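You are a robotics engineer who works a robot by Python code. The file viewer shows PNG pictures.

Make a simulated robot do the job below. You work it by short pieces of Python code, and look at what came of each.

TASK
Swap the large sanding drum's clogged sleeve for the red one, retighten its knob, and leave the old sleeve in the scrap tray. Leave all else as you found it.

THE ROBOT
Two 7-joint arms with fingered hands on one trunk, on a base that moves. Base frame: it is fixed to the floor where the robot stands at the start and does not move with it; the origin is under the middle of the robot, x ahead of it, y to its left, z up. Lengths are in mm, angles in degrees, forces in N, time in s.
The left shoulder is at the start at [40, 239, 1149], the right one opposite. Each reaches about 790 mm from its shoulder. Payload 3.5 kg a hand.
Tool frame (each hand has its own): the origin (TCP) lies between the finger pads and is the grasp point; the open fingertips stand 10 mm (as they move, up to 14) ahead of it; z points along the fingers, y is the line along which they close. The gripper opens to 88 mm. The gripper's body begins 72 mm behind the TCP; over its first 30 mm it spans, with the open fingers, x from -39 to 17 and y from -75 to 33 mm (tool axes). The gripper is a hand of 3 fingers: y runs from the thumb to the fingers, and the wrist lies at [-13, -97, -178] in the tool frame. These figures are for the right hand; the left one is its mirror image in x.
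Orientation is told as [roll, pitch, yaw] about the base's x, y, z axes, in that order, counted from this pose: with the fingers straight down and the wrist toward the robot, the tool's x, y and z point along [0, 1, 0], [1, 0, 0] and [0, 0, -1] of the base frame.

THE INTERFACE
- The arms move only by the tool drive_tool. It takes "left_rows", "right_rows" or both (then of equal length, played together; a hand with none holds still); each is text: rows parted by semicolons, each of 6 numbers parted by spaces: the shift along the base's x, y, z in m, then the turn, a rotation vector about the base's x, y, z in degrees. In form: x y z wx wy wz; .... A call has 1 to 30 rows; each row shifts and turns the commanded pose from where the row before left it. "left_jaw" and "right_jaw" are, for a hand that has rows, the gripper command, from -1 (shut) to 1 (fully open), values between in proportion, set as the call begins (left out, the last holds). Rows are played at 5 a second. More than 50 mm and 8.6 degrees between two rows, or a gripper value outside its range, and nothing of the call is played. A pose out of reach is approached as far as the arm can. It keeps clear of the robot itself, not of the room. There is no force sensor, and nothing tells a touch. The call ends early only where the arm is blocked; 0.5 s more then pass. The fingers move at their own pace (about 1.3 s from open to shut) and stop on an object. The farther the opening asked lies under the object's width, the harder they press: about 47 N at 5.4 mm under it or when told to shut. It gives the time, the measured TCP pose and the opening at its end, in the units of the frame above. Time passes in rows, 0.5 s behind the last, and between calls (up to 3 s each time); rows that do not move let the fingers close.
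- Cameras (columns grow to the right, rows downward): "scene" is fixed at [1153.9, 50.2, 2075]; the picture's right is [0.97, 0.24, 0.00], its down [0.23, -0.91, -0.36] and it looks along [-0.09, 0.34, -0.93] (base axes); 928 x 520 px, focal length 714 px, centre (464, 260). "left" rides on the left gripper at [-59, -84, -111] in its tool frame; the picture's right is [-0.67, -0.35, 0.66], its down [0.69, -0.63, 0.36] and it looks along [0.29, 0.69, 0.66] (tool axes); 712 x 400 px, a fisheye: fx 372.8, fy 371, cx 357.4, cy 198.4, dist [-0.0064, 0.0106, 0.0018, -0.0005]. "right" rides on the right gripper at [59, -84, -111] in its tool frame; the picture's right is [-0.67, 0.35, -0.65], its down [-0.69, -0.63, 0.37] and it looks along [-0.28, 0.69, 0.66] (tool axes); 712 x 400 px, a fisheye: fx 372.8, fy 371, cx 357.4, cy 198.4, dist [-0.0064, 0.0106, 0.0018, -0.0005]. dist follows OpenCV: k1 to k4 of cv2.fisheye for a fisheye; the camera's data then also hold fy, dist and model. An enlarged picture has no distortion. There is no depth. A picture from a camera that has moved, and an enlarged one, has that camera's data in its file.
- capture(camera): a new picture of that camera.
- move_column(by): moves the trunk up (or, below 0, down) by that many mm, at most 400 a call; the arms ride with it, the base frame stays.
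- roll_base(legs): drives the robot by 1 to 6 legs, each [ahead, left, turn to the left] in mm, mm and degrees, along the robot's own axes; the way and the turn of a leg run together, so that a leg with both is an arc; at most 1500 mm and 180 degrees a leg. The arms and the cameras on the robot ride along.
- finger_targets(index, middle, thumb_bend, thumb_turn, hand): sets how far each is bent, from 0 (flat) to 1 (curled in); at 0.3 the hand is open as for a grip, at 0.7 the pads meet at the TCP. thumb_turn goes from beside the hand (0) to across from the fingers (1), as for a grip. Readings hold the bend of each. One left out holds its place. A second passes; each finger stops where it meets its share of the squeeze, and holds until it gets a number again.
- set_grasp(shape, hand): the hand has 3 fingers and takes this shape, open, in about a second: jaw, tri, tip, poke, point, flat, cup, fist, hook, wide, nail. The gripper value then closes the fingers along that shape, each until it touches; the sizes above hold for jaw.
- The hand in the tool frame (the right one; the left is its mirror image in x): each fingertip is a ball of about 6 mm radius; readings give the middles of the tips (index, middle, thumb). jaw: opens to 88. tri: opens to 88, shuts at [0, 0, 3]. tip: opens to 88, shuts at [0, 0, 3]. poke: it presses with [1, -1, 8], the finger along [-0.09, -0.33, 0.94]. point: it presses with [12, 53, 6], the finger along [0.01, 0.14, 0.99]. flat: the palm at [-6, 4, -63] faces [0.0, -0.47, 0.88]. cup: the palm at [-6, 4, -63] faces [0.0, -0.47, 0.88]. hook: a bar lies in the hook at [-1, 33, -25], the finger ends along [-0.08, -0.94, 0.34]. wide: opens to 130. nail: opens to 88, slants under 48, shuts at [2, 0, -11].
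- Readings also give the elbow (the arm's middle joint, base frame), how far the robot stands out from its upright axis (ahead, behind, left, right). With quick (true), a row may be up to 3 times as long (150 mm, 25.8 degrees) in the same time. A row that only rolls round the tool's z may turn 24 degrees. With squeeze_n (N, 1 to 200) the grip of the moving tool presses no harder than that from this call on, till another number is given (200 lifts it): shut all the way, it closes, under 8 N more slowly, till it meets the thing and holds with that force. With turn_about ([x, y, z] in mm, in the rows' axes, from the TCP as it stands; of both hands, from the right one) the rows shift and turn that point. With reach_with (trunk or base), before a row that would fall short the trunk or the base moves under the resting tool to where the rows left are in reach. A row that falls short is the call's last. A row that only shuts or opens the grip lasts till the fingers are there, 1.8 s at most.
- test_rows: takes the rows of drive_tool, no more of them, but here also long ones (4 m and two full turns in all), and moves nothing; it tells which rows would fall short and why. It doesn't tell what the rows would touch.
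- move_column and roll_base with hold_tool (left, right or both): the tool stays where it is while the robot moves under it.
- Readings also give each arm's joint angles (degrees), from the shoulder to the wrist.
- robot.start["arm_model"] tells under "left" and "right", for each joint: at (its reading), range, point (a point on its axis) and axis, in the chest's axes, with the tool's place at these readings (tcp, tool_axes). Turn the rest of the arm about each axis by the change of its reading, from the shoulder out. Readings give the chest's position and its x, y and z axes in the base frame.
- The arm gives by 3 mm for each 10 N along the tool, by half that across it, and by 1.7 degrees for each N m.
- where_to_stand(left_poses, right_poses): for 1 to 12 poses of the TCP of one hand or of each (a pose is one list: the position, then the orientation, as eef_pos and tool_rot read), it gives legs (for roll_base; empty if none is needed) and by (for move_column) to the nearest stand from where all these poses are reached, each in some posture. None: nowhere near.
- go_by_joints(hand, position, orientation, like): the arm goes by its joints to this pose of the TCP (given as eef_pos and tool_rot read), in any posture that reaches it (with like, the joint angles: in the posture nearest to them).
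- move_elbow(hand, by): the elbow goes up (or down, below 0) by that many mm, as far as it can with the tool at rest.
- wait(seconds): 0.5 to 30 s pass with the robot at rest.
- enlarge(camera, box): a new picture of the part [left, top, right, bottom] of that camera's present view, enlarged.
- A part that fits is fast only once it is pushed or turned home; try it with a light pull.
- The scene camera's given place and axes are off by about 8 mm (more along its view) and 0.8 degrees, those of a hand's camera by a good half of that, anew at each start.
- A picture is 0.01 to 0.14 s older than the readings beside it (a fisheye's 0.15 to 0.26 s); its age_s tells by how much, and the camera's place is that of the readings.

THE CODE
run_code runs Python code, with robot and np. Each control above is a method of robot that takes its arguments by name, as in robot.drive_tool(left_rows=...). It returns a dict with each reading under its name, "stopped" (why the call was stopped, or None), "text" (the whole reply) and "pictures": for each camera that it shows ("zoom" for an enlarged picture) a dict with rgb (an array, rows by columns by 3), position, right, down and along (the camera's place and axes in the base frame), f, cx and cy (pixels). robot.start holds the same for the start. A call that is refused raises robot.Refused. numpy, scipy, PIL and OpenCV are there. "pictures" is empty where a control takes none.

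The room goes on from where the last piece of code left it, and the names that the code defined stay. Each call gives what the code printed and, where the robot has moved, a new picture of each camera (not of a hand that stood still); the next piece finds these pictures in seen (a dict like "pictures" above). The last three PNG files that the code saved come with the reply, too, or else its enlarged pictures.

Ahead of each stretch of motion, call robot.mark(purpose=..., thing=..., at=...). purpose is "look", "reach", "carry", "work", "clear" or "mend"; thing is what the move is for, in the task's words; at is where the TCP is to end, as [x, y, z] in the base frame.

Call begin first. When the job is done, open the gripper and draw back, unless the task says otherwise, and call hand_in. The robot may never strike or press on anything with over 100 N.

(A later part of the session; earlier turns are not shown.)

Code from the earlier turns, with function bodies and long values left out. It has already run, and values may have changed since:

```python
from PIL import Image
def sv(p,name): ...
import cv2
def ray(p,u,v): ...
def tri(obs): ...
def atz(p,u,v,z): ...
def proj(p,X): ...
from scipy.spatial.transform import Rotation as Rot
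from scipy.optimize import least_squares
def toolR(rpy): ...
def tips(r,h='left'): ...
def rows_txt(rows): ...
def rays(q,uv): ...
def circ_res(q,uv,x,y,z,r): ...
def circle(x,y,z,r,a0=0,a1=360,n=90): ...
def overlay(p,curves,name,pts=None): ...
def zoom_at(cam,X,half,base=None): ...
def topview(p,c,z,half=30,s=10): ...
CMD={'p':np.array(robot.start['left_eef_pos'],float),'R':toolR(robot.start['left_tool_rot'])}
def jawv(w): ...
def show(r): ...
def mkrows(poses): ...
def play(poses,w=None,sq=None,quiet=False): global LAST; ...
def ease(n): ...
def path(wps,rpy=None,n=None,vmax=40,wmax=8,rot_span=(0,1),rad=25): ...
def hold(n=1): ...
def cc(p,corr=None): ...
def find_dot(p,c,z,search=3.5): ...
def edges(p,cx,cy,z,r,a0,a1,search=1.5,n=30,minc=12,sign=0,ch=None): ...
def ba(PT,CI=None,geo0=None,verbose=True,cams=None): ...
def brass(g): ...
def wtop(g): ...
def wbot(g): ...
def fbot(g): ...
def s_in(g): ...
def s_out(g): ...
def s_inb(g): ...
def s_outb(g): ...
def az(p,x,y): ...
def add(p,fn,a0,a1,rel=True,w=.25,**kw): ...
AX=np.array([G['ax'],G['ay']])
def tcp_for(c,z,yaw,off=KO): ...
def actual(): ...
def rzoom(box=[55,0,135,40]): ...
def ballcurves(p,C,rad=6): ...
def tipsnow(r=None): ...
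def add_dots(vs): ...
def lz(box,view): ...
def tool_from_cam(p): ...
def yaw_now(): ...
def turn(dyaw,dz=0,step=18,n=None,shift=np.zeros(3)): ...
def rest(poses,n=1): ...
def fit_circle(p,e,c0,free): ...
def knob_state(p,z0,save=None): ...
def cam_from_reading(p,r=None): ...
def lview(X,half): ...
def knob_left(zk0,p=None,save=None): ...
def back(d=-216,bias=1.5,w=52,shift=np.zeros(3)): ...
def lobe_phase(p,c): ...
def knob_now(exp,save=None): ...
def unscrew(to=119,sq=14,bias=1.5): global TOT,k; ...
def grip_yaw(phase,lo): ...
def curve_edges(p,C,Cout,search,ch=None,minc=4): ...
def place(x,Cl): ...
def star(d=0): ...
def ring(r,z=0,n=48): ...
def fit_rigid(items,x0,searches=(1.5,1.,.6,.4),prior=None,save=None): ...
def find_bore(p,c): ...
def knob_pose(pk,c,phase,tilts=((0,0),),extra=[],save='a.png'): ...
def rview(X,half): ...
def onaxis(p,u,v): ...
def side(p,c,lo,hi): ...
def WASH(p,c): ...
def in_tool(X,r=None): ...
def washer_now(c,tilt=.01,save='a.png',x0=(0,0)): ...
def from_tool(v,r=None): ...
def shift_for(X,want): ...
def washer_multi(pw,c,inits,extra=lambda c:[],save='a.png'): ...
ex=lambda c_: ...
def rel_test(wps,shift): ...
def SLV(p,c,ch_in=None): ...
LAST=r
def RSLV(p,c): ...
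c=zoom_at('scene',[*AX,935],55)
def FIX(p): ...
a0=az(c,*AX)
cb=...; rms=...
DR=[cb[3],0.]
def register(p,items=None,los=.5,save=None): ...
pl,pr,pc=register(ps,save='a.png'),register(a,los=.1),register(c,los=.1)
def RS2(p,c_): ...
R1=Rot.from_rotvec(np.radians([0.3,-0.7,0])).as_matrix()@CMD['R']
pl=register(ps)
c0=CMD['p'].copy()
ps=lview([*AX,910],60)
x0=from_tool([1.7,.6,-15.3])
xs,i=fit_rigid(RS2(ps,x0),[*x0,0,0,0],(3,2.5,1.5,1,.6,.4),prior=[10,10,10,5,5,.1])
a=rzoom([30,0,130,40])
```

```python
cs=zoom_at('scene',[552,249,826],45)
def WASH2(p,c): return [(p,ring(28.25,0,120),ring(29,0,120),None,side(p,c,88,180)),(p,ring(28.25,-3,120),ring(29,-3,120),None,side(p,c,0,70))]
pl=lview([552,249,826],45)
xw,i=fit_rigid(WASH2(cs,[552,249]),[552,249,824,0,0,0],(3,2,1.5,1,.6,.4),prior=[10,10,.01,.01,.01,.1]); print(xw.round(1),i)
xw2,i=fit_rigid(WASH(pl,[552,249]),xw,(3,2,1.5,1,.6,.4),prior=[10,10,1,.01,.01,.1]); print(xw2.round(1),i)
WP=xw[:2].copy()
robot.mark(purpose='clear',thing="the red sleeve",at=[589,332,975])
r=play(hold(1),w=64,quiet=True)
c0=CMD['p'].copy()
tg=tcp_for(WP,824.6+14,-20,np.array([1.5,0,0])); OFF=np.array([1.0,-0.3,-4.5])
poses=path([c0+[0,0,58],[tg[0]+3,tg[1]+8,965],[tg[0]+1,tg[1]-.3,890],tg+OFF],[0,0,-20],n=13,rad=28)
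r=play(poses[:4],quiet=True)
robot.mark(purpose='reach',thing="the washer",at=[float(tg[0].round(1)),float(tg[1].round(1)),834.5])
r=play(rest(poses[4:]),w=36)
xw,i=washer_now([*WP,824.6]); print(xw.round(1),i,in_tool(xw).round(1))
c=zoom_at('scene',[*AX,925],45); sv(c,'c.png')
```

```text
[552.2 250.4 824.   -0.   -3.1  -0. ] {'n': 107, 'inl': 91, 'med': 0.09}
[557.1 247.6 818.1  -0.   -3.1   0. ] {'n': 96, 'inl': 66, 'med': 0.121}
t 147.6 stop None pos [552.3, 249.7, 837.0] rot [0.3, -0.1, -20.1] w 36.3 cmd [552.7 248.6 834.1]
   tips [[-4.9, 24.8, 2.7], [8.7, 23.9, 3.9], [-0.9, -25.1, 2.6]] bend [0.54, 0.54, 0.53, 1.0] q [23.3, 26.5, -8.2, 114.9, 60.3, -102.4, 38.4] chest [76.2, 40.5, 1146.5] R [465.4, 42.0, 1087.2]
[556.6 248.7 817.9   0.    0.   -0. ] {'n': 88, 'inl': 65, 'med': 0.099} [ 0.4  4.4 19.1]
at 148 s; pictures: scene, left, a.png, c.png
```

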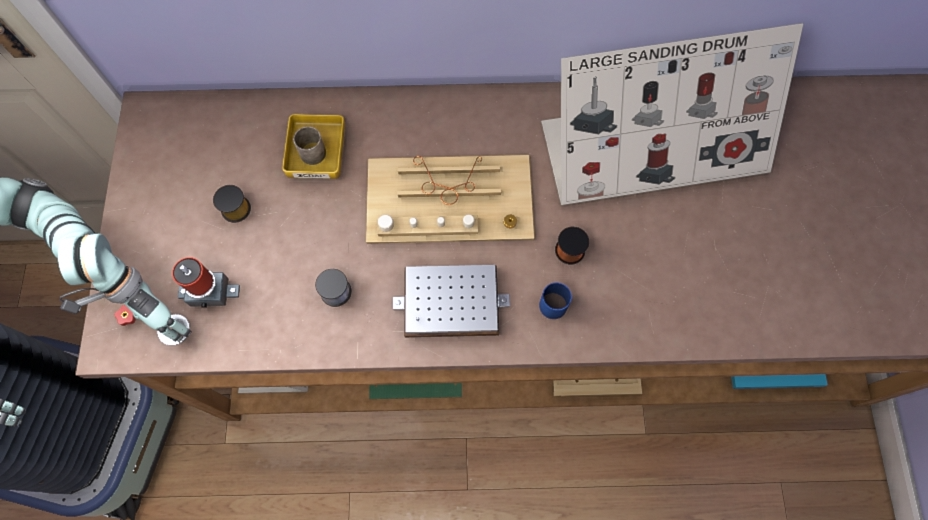

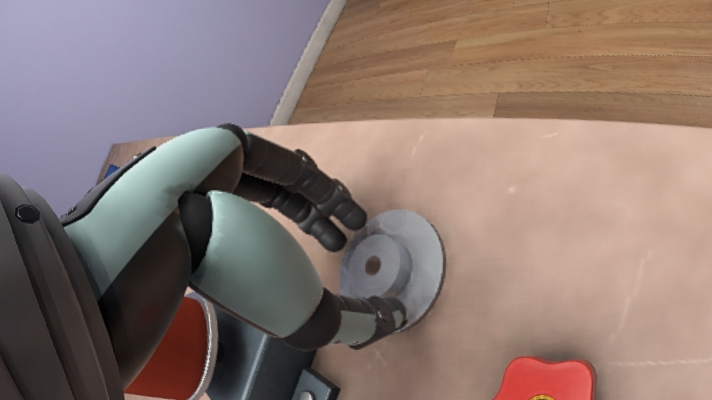

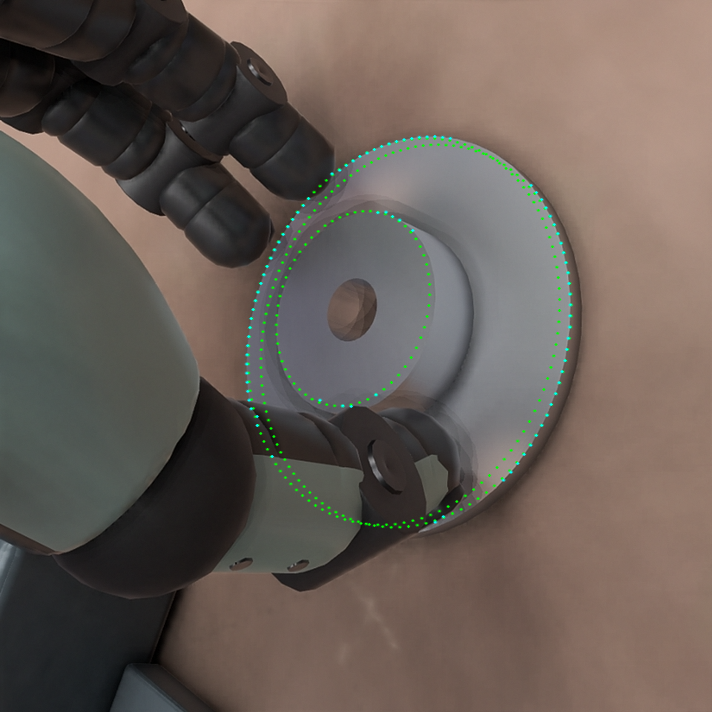

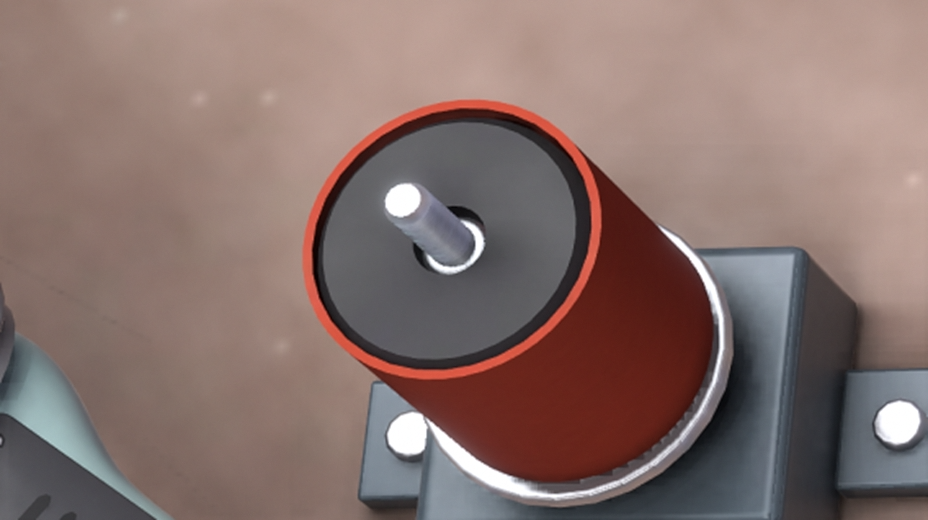

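```python
def fit_rigid(items,x0,searches=(1.5,1.,.6,.4),prior=None,save=None):
    x=np.array(x0,float); x0=x.copy(); prior=np.array(prior if prior is not None else [10,10,10,20,20,20],float)
    for s in searches:
        ob=[]
        for p,Cl,Co,ch,mk in items:
            I,E,N=curve_edges(p,place(x,Cl),place(x,Co),s,ch,minc=2.0)
            if mk is not None and len(I): m=mk(place(x,Cl)[I],E); I,E,N=I[m],E[m],N[m]
            if len(I): q=cc(p); ob.append((q,Cl[I],E,N,np.linalg.norm(x[:3]-q['position'])/q['f'],p))
        fs=max(.08,s/6)
        def raw(y): return np.concatenate([((proj(q,place(y,Cl))-E)*N).sum(1)*sc for q,Cl,E,N,sc,_ in ob])
        def f(y): r=raw(y); return np.r_[np.sign(r)*fs*np.sqrt(np.log1p((r/fs)**2)),(y-x0)/prior*.1]
        x=least_squares(f,x).x
    r=np.abs(raw(x))
    if save:
        ims=[]
        for p in {id(i[0]):i[0] for i in items}.values():
            es=[o[2] for o in ob if o[5] is p]
            ims.append(overlay(p,[place(x,i[1]) for i in items if i[0] is p],save,np.vstack(es) if es else None))
        H=max(i.shape[0] for i in ims); Image.fromarray(np.hstack([np.pad(i,((0,H-i.shape[0]),(0,0),(0,0))) for i in ims])).save(save)
    return x,dict(n=len(r),inl=int((r<.15).sum()),med=round(float(np.median(r)),3))
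def WTOP(p,c,rh=4.3): return [(p,ring(28.25,0,120),ring(29,0,120),None,None),(p,ring(13.9,9,60),ring(14.5,9,60),None,side(p,c,0,110)),(p,ring(rh,9,30),ring(5,9,30),None,None)]
pw=lview([*WP,828],45)
xw,i=fit_rigid(WTOP(pw,WP),[552.5,248.5,822.5,0,0,0],(2.5,1.5,1,.6,.4),prior=[10,10,10,.01,.01,.1],save='a.png'); print(xw.round(1),i,in_tool(xw).round(1))
e=edges(pw,xw[0],xw[1],xw[2]+9,4.3,0,350,search=.7,minc=5); print(fit_circle(pw,e,[xw[0],xw[1],xw[2]+9,4.3],[0,1,3]))
a=rview([*WP,828],45); overlay(a,ballcurves(a,tips(LAST),5.7)+[circle(*xw[:3],28.25)],'b.png');
```

```text
[552.7 248.1 821.5   0.   -0.   -0. ] {'n': 151, 'inl': 148, 'med': 0.026} [-1.5  0.9 15.5]
(array([552.68399531, 248.05673181, 830.53374308,   4.34381531]), 0.014559037146519786)
at 148 s; pictures: a.png, b.png
```

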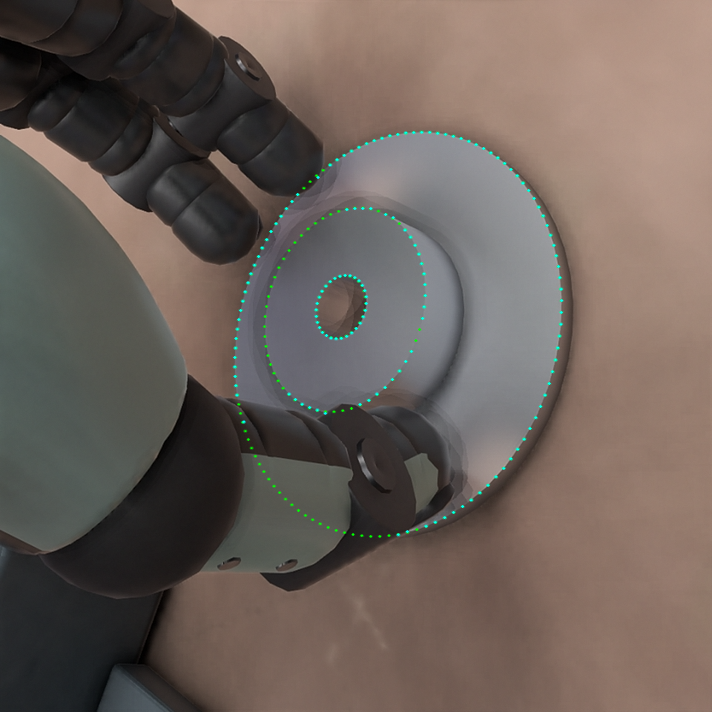

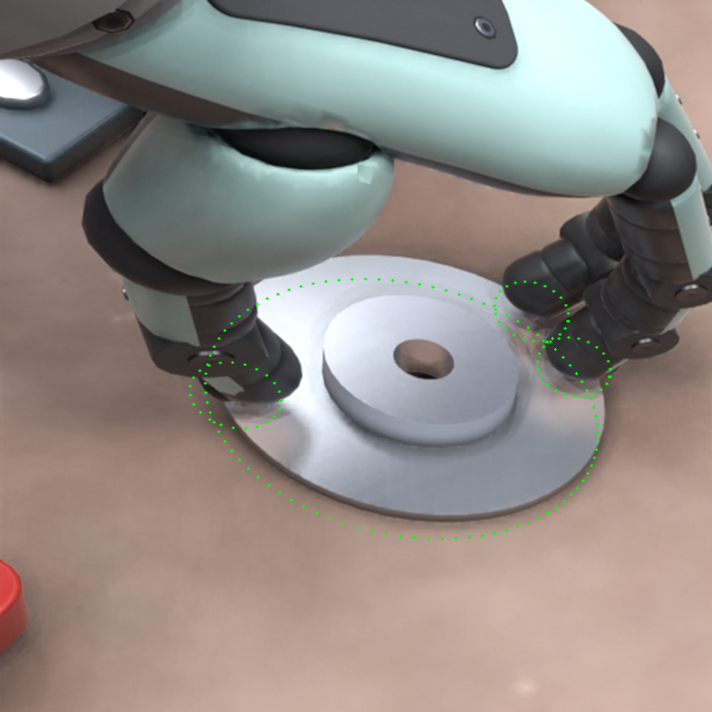

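```python
c0=CMD['p'].copy(); d=shift_for(xw,[1.5,0,9.2]); print(d)
r=play(rest([(c0+d*np.array([1,1,.3]),CMD['R']),(c0+d*np.array([1,1,.7]),CMD['R']),(c0+d,CMD['R'])]),w=31)
pw=lview([*WP,828],45)
xw,i=fit_rigid(WTOP(pw,WP),[*from_tool([1.5,0,10]),0,0,0],(2.5,1.5,1,.6,.4),prior=[10,10,10,.01,.01,.1]); print(xw.round(1),i,in_tool(xw).round(1))
r=play(hold(2),w=21,sq=16)
pw=lview([*WP,828],45)
xw,i=fit_rigid(WTOP(pw,WP),[*from_tool([1.5,0,10]),0,0,0],(2.5,1.5,1,.6,.4),prior=[10,10,10,5,5,.1],save='a.png'); print(xw.round(1),i,in_tool(xw).round(1))
a=rview([*WP,828],45); sv(a,'b.png')
```

```text
[-0.12127543 -3.06810231 -6.27425097]
t 148.6 stop None pos [552.9, 246.2, 832.4] rot [0.3, -0.2, -20.0] w 31.5 cmd [552.6 245.6 827.8]
   tips [[-4.4, 20.9, 3.4], [9.4, 21.3, 2.7], [-0.1, -20.8, 1.4]] bend [0.57, 0.56, 0.56, 1.0] q [23.0, 26.0, -8.8, 114.5, 59.1, -101.3, 37.9] chest [76.3, 39.7, 1146.3] R [464.9, 41.8, 1087.2]
[554.  247.9 823.1   0.   -0.    0. ] {'n': 133, 'inl': 127, 'med': 0.028} [1.9 0.4 9.3]
t 149.5 stop None pos [552.7, 246.1, 832.0] rot [0.3, -0.2, -20.2] w 24.9 cmd [552.6 245.6 827.8]
   tips [[-5.2, 15.5, 2.1], [10.0, 15.7, 3.2], [-0.4, -17.8, 1.1]] bend [0.63, 0.61, 0.58, 1.0] q [23.0, 26.0, -8.8, 114.5, 59.1, -101.3, 37.9] chest [76.2, 39.7, 1146.2] R [465.0, 41.8, 1087.1]
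[553.6 247.8 822.9   0.   -0.1   0. ] {'n': 142, 'inl': 134, 'med': 0.025} [1.9 0.2 9.1]
at 150 s; pictures: scene, left, a.png, b.png
```

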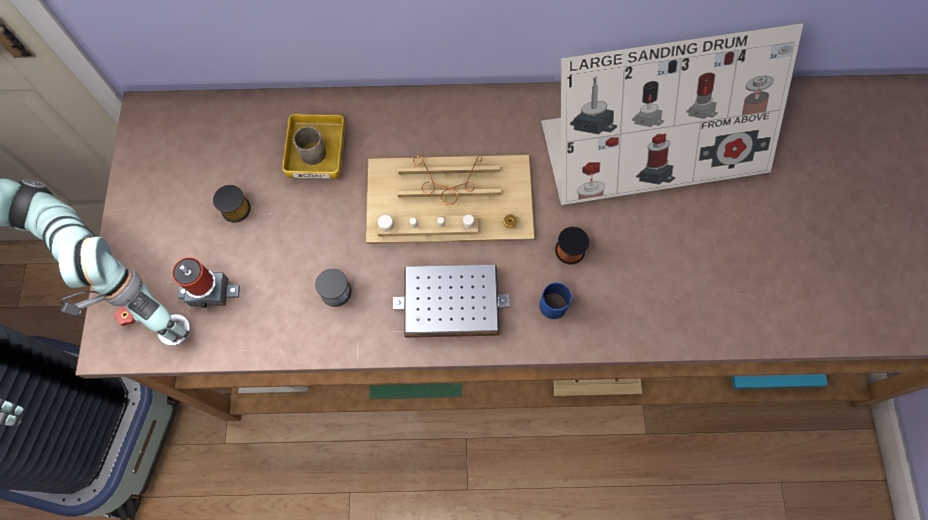

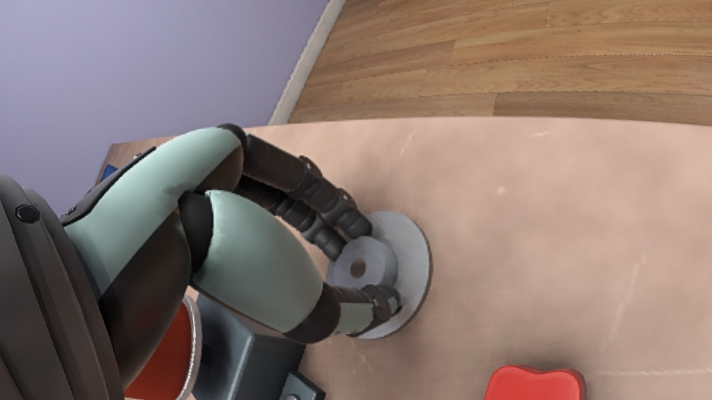

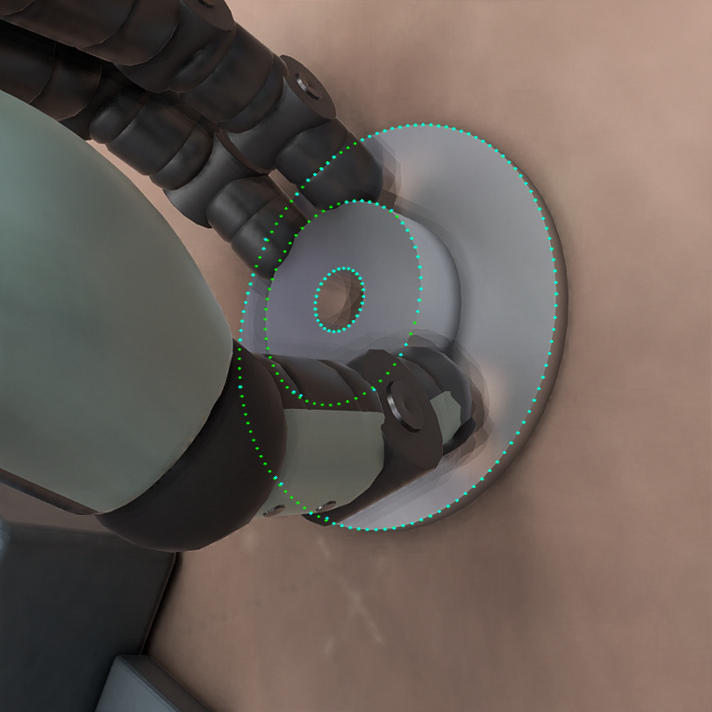

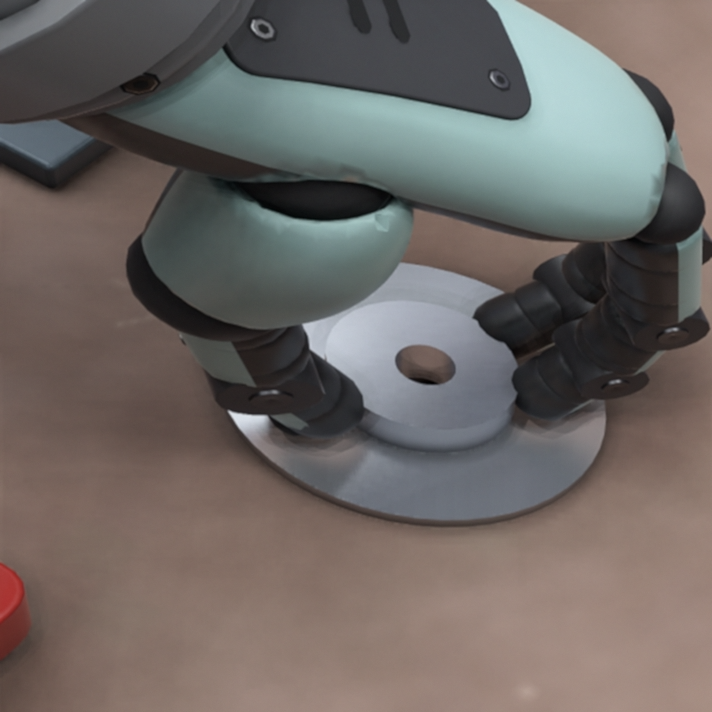

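```python
robot.mark(purpose='carry',thing="the washer, onto the stud",at=[589,331.5,947.5])
c0=CMD['p'].copy()
r=play([(c0+np.array([0,0,d]),CMD['R']) for d in (3,9,18)])
def washer_in_hand(guess,save='a.png',reg=False):
    c_=from_tool(guess); pw=lview(c_+[0,0,-8],55)
    x,i=fit_rigid(WTOP(pw,c_),[*c_,0,0,0],(2.5,1.5,1,.6,.4),prior=[10,10,10,10,10,.1],save=save); return x,i,pw
xw,i,pw=washer_in_hand([1.9,.2,9.8]); print(xw.round(1),i,in_tool(xw).round(1))
WT=in_tool(xw)
if i['inl']>90 and np.hypot(xw[3],xw[4])<5 and WT[2]<12:
    tg=tcp_for(AX,956.5+5+3+WT[2],-20,np.array([WT[0],WT[1],0])); OFF=np.array([0.8,-0.1,-4])
    r=play(rest(path([[553,247,930],[560,262,990],[tg[0]+.8,tg[1],990],tg+OFF],n=11,rad=25))); print(tg)
    xw,i,pw=washer_in_hand(WT); print(xw.round(1),i,in_tool(xw).round(1))
    c=zoom_at('scene',[*AX,935],55); sv(c,'c.png')
    a=rzoom([30,0,130,40]); sv(a,'b.png')
```

```text
t 150.6 stop None pos [553.3, 246.5, 849.9] rot [0.2, 0.1, -20.0] w 23.1 cmd [552.6 245.6 845.8]
   tips [[-5.1, 15.8, 2.4], [9.2, 16.9, 2.9], [0.1, -17.3, 2.2]] bend [0.62, 0.6, 0.59, 1.0] q [24.7, 26.7, -8.3, 115.9, 62.0, -105.3, 40.9] chest [76.5, 39.3, 1146.4] R [465.5, 42.1, 1087.0]
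[554.6 248.5 840.3  -0.7   0.4   0. ] {'n': 143, 'inl': 130, 'med': 0.022} [2.3 0.6 9.6]
t 153.5 stop None pos [589.4, 333.4, 973.1] rot [0.2, 0.0, -20.0] w 20.7 cmd [589.2 331.2 970.1]
   tips [[-4.7, 15.2, 2.6], [9.9, 16.0, 4.0], [0.1, -18.4, 2.9]] bend [0.62, 0.61, 0.61, 1.0] q [38.7, 37.0, 6.5, 109.7, 89.1, -125.0, 45.8] chest [76.7, 41.2, 1146.0] R [465.4, 42.4, 1087.1]
[588.42888795 331.3133922  974.08256283]
[588.  335.9 965.4   3.2  -2.9  -0. ] {'n': 110, 'inl': 76, 'med': 0.076} [ 1.8 -2.2  7.7]
at 154 s; pictures: scene, left, a.png, c.png, b.png
```

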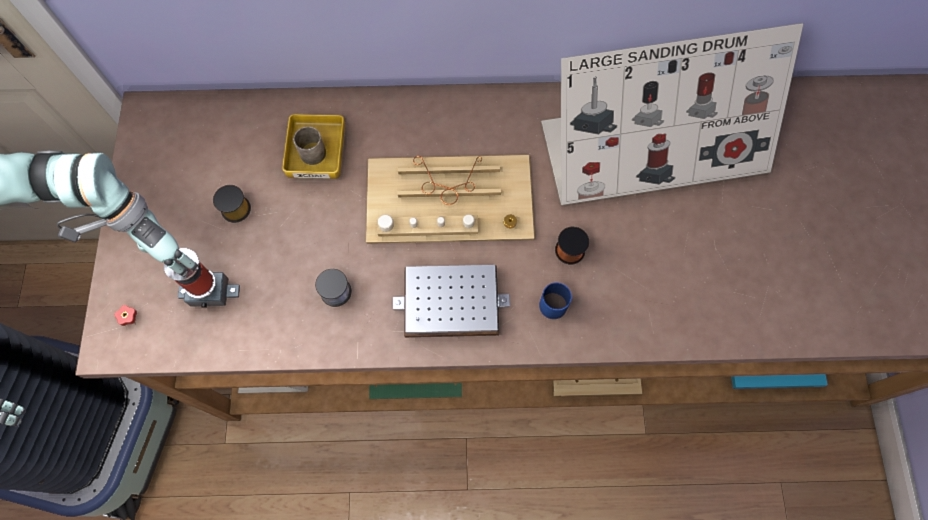

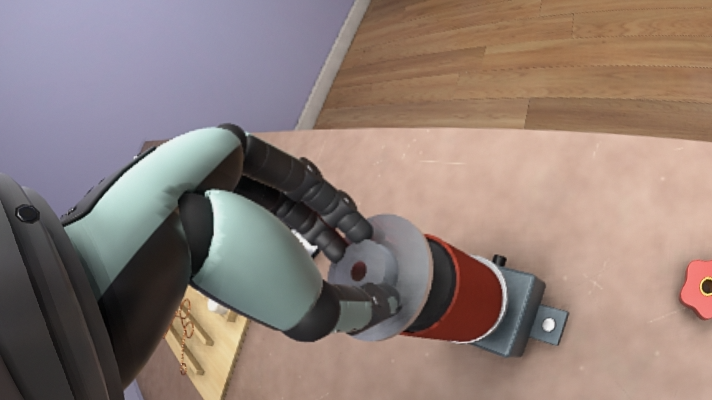

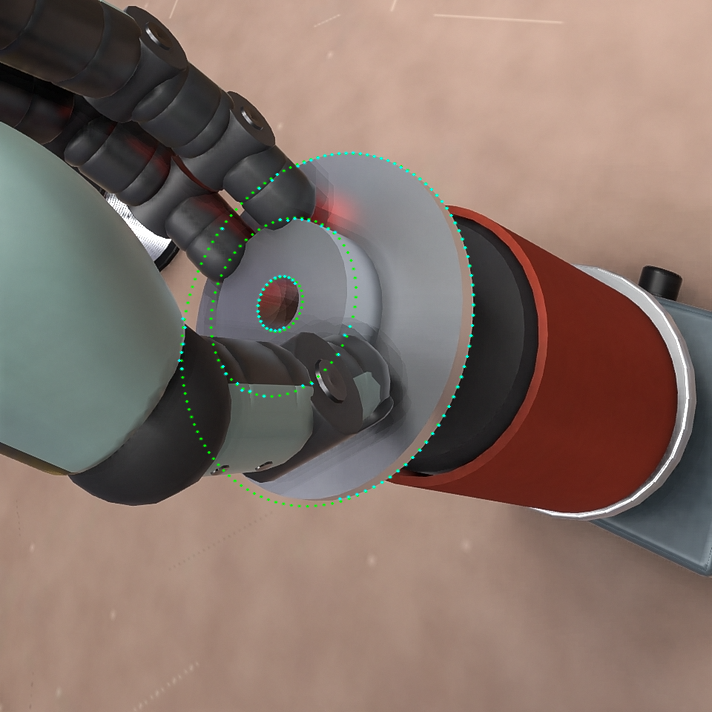

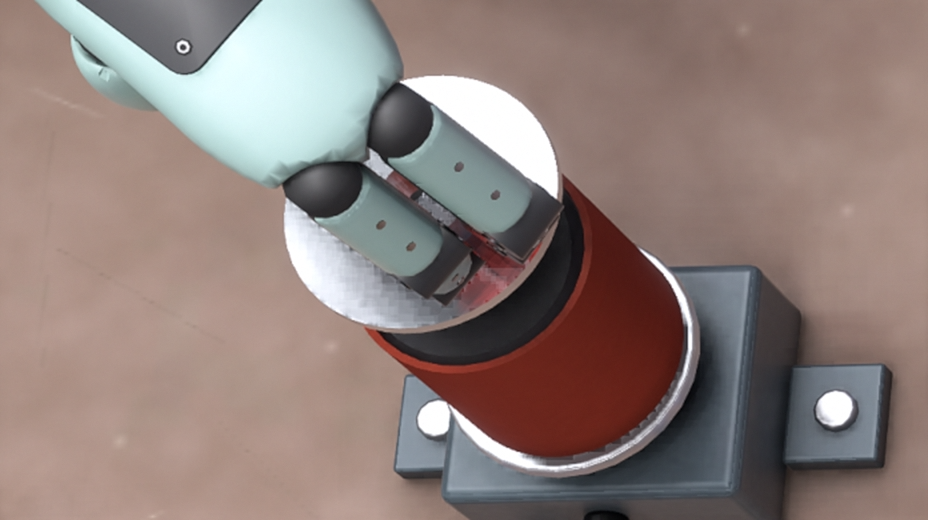

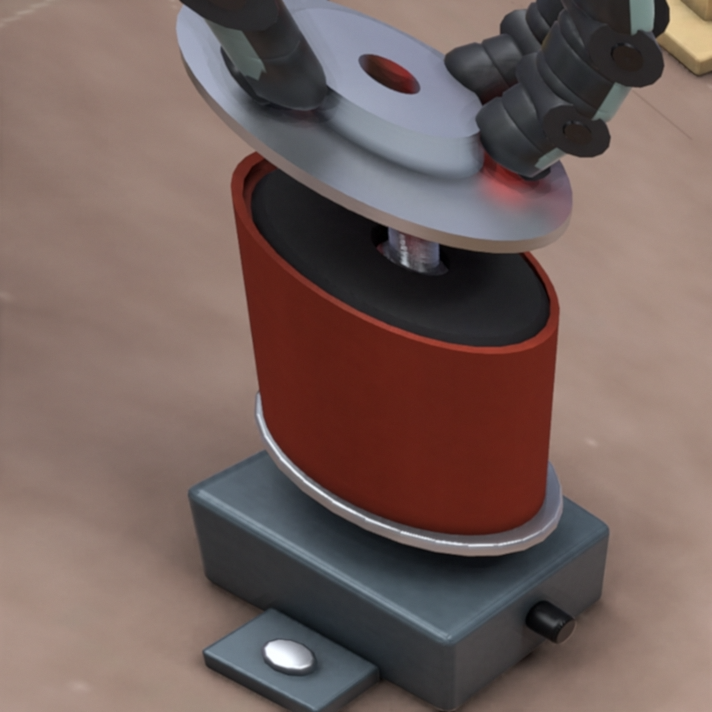

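```python
STUD=np.array([*AX,956.5])
def pin(p,X,u,v):
    "shift a camera sideways so that X shows at (u,v)"
    o,d=ray(cc(p),u,v); w=X-o; off=w-d*(w@d); q=dict(p); q['position']=np.array(p['position'])+off; return q,off
c45=zoom_at('scene',[*AX,925],45); _,SOFF=pin(c45,STUD,402.3,200); print(SOFF)
def spin(p): q=dict(p); q['position']=np.array(p['position'])+SOFF; return q
pr,off=pin(a,STUD,409,160.5); print(off); a_ref=a; 
pc=spin(c)
def WFULL(p,c_,boss=True): 
    it=[(p,ring(28.25,0,120),ring(29,0,120),None,side(p,c_,88,180)),(p,ring(28.25,-3,120),ring(29,-3,120),None,side(p,c_,0,75))]
    if boss: it+=[(p,ring(4.34,9,30),ring(5,9,30),None,None)]
    return it
x0=[589.7,335,963.5,0,0,0]
def mouth(x,z): return place(x,np.array([[0,0,z]]))[0].round(2)
x,i=fit_rigid(WFULL(pr,x0)+WFULL(pc,x0,False),x0,(2,1.5,1,.6,.4),prior=[10,10,10,10,10,.1],save='a.png'); print(x.round(2),i,'mouth',mouth(x,-3))
xr=x.copy()
# left camera: register on the sleeve's rim and flange as the still cameras see them
xs,i=fit_rigid([(p,ring(25.65,0,120),ring(26.5,0,120),[-1,0,0],side(p,AX,0,75)) for p in (pr,pc)]+[(p,ring(24,0,120),ring(25,0,120),[1,0,0],side(p,AX,0,100)) for p in (pr,pc)],[*AX,934.5,0,0,0],(2,1,.6,.4),prior=[10,10,10,.01,.01,.01]); print('sleeve rim',xs.round(2),i)
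RIM=xs[:3].copy()
def reg_left(p):
    it=[(p,ring(25.65,0,120),ring(26.5,0,120),[-1,0,0],side(p,AX,0,80)),(p,ring(24,0,120),ring(25,0,120),[1,0,0],side(p,AX,0,90)),(p,ring(27.55,0,120)+np.array([*AX,874.5])-RIM,ring(28.5,0,120)+np.array([*AX,874.5])-RIM,[-.6,-.6,-.6],side(p,AX,0,80))]
    x,i=fit_rigid(it,[*RIM,0,0,0],(2.5,1.5,1,.6,.4),prior=[3,3,3,.001,.001,.001]); q=dict(p); q['position']=np.array(p['position'])-(x[:3]-RIM); print('  reg',(x[:3]-RIM).round(2),i); return q
pl=reg_left(pw)
x,i=fit_rigid(WFULL(pl,xr)+[(pl,ring(13.9,9,60),ring(14.5,9,60),None,side(pl,xr,0,110))],xr,(1.5,1,.6,.4),prior=[10,10,10,10,10,.1],save='b.png'); print(x.round(2),i,'mouth',mouth(x,-3))
```

```text
[-0.16196063  0.20787371  0.13346061]
[-0.14056525  0.2887056   0.16040817]
[589.19 336.52 963.02  -0.52   0.5   -0.  ] {'n': 193, 'inl': 103, 'med': 0.11} mouth [589.16 336.49 960.02]
sleeve rim [589.51 334.14 933.86   0.    -0.    -0.  ] {'n': 221, 'inl': 126, 'med': 0.104}
  reg [ 1.28 -0.13 -1.15] {'n': 159, 'inl': 124, 'med': 0.054}
[589.13 336.34 963.71  -0.61   0.45  -0.  ] {'n': 136, 'inl': 121, 'med': 0.024} mouth [589.1  336.31 960.72]
at 154 s; pictures: a.png, b.png
```

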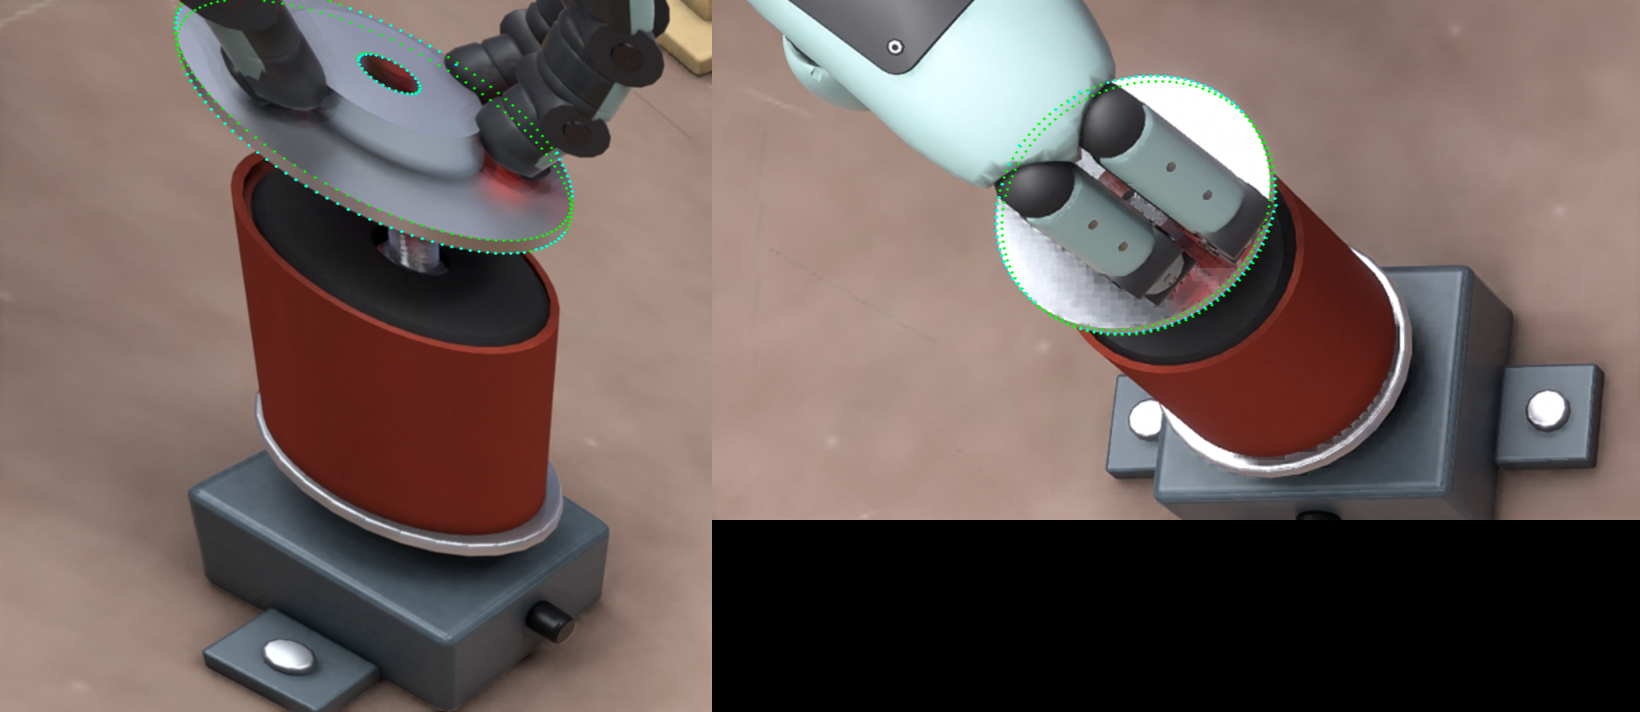

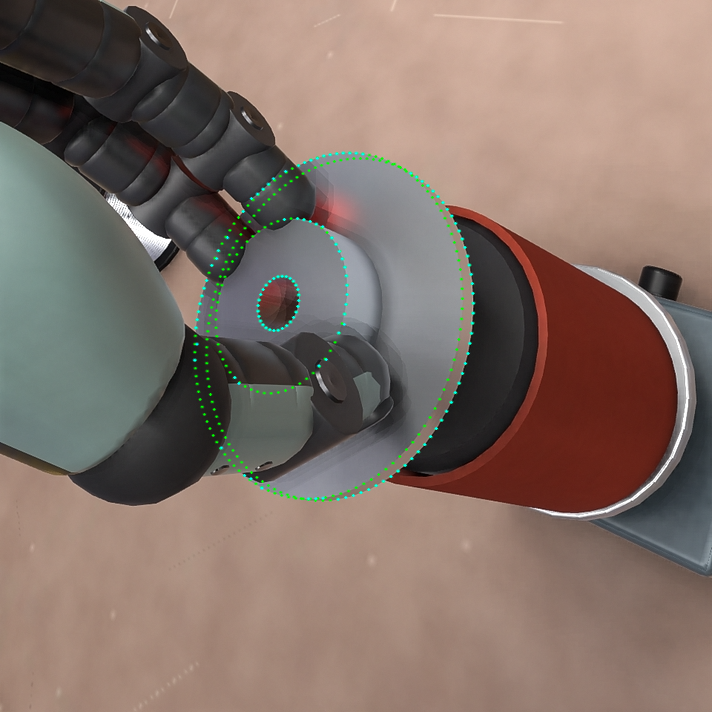

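```python
def right_reg(box=[30,0,130,40]):
    "right picture, registered on the housing against the reference picture"
    n=rzoom(box); g0=cv2.cvtColor(a_ref['rgb'],cv2.COLOR_RGB2GRAY).astype(np.float32); g1=cv2.cvtColor(n['rgb'],cv2.COLOR_RGB2GRAY).astype(np.float32)
    m=cv2.matchTemplate(g1[450:712,140:670],g0[480:690,180:630],cv2.TM_CCOEFF_NORMED); _,mv,_,(ix,iy)=cv2.minMaxLoc(m)
    sub=lambda l,c_,r_: 0.5*(l-r_)/(l-2*c_+r_)
    dx=ix-40+(sub(*m[iy,ix-1:ix+2]) if 0<ix<m.shape[1]-1 else 0); dy=iy-30+(sub(*m[iy-1:iy+2,ix]) if 0<iy<m.shape[0]-1 else 0)
    print('  right shift',round(dx,1),round(dy,1),round(mv,3))
    q=dict(n); q.pop('_M',None)
    for k_ in ('position','right','down','along'): q[k_]=pr0[k_]
    q['cx']=pr0['cx']+dx; q['cy']=pr0['cy']+dy; return q
pr0=pr
def washer_vs_stud(x0):
    pr=right_reg(); pc=spin(zoom_at('scene',[*AX,935],55)); x0=[*x0,0,0,0]
    x,i=fit_rigid(WFULL(pr,x0)+WFULL(pc,x0,False),x0,(2,1.5,1,.6,.4),prior=[10,10,10,10,10,.1],save='a.png'); print('still',x.round(2),i,'mouth',mouth(x,-3))
    pl=reg_left(lview(np.array(x0[:3])+[0,0,-10],58))
    y,i=fit_rigid(WFULL(pl,x)+[(pl,ring(13.9,9,60),ring(14.5,9,60),None,side(pl,x,0,110))],x,(1.5,1,.6,.4),prior=[10,10,10,10,10,.1],save='b.png'); print('left ',y.round(2),i,'mouth',mouth(y,-3))
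    return x,y
r=play(rest(path([CMD['p']+[0.6,-3.15,-1.5]],n=2)))
x,y=washer_vs_stud([*AX,962])
```

```text
t 154.6 stop None pos [589.5, 331.1, 971.4] rot [0.2, 0.1, -20.0] w 20.6 cmd [589.8 328.1 968.6]
   tips [[-4.7, 13.3, 2.8], [9.9, 16.0, 4.0], [0.7, -17.2, 2.5]] bend [0.63, 0.6, 0.6, 1.0] q [38.7, 36.7, 6.0, 109.7, 88.5, -124.8, 46.0] chest [76.8, 41.2, 1146.0] R [465.4, 42.4, 1087.0]
  right shift 0.9 -0.1 0.998
still [589.77 333.81 961.48   2.15   1.25  -0.  ] {'n': 195, 'inl': 120, 'med': 0.1} mouth [589.7  333.92 958.48]
  reg [ 0.7   0.51 -1.06] {'n': 157, 'inl': 123, 'med': 0.051}
left  [589.79 333.66 961.89   2.06   1.15   0.  ] {'n': 136, 'inl': 125, 'med': 0.007} mouth [589.73 333.77 958.9 ]
at 155 s; pictures: scene, left, a.png, b.png
```

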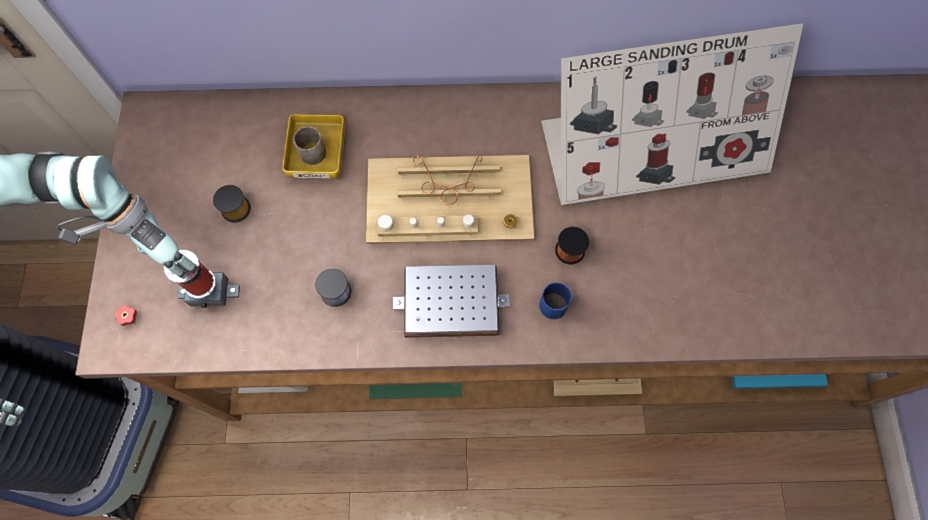

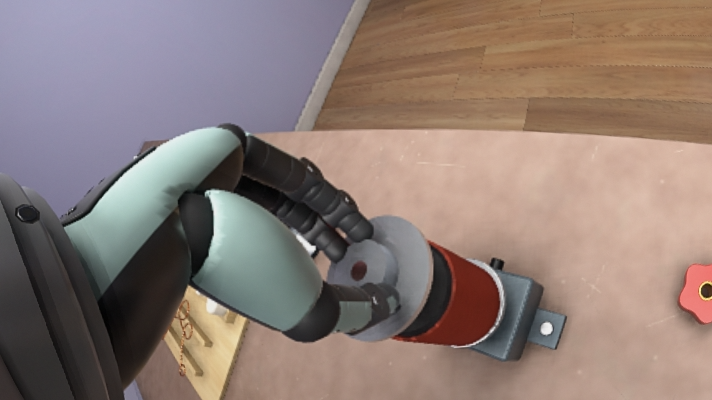

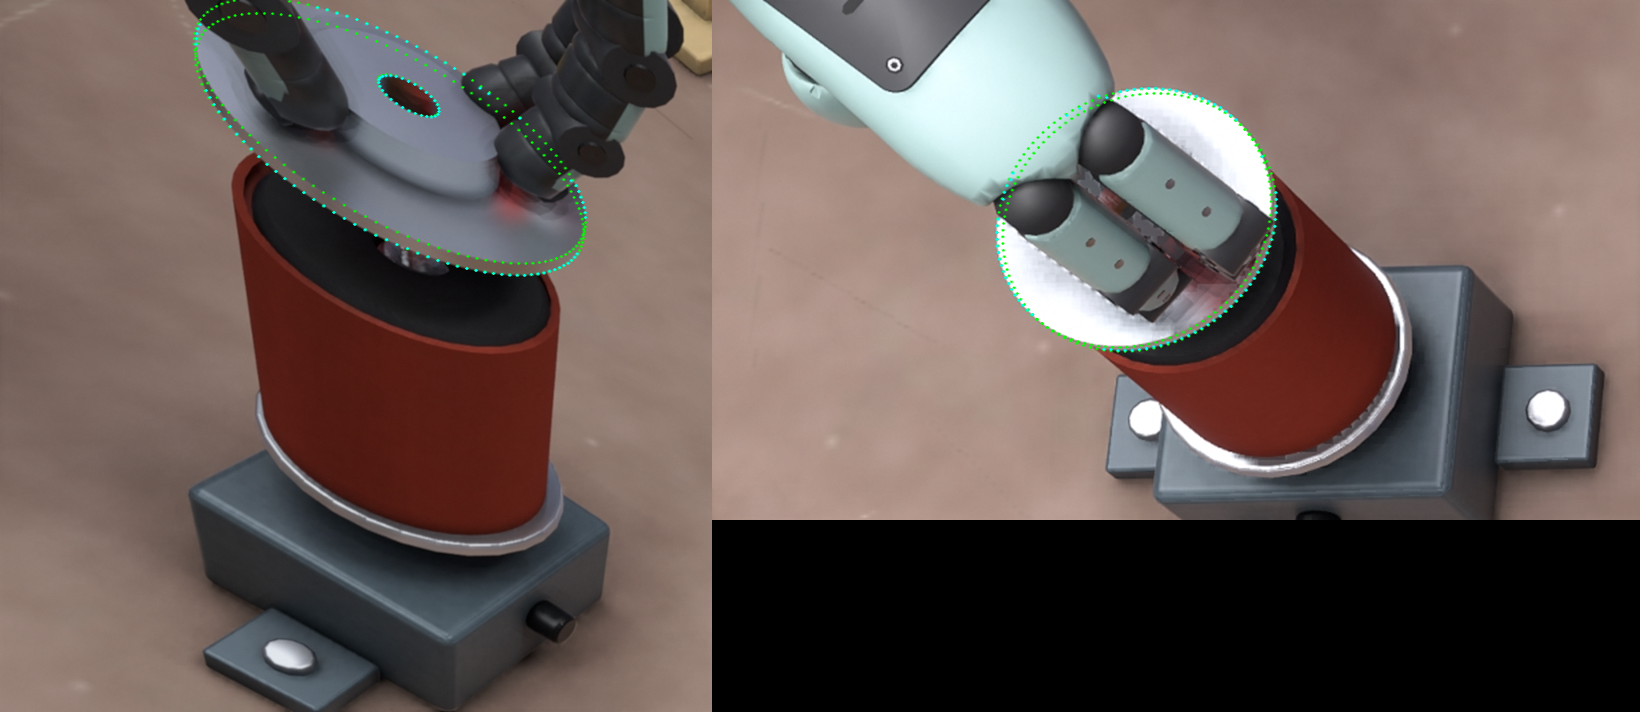

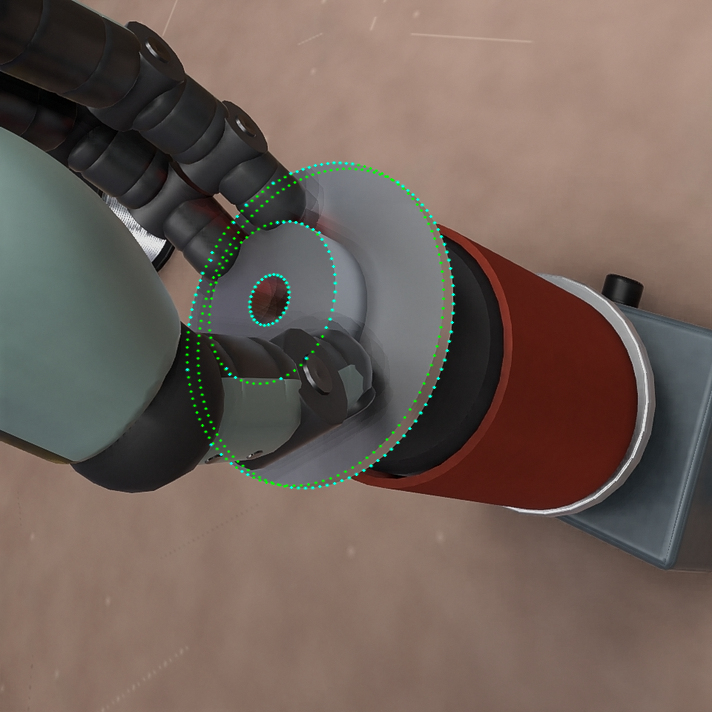

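```python
c0=CMD['p'].copy()
r=play(rest([(c0+np.array([0.1,-0.5,-d]),CMD['R']) for d in (1.5,4,7,10)]))
x,y=washer_vs_stud([*AX,952])
```

```text
t 156.1 stop None pos [588.5, 330.7, 962.0] rot [0.2, 0.1, -20.0] w 20.6 cmd [589.9 327.6 958.6]
   tips [[-4.6, 15.5, 4.2], [9.9, 16.0, 4.0], [-0.1, -18.7, 3.2]] bend [0.6, 0.6, 0.6, 1.0] q [37.5, 35.7, 6.1, 109.6, 86.4, -123.1, 43.9] chest [76.8, 41.1, 1146.0] R [465.4, 42.3, 1087.0]
  right shift 0.7 -0.1 0.997
still [590.68 333.68 951.41  -0.13   0.58   0.  ] {'n': 148, 'inl': 79, 'med': 0.137} mouth [590.65 333.67 948.41]
  reg [-0.33  0.32  0.07] {'n': 133, 'inl': 113, 'med': 0.054}
left  [589.75 333.55 950.22   1.58   0.17   0.  ] {'n': 137, 'inl': 120, 'med': 0.042} mouth [589.74 333.63 947.22]
at 156 s; pictures: scene, left, a.png, b.png
```

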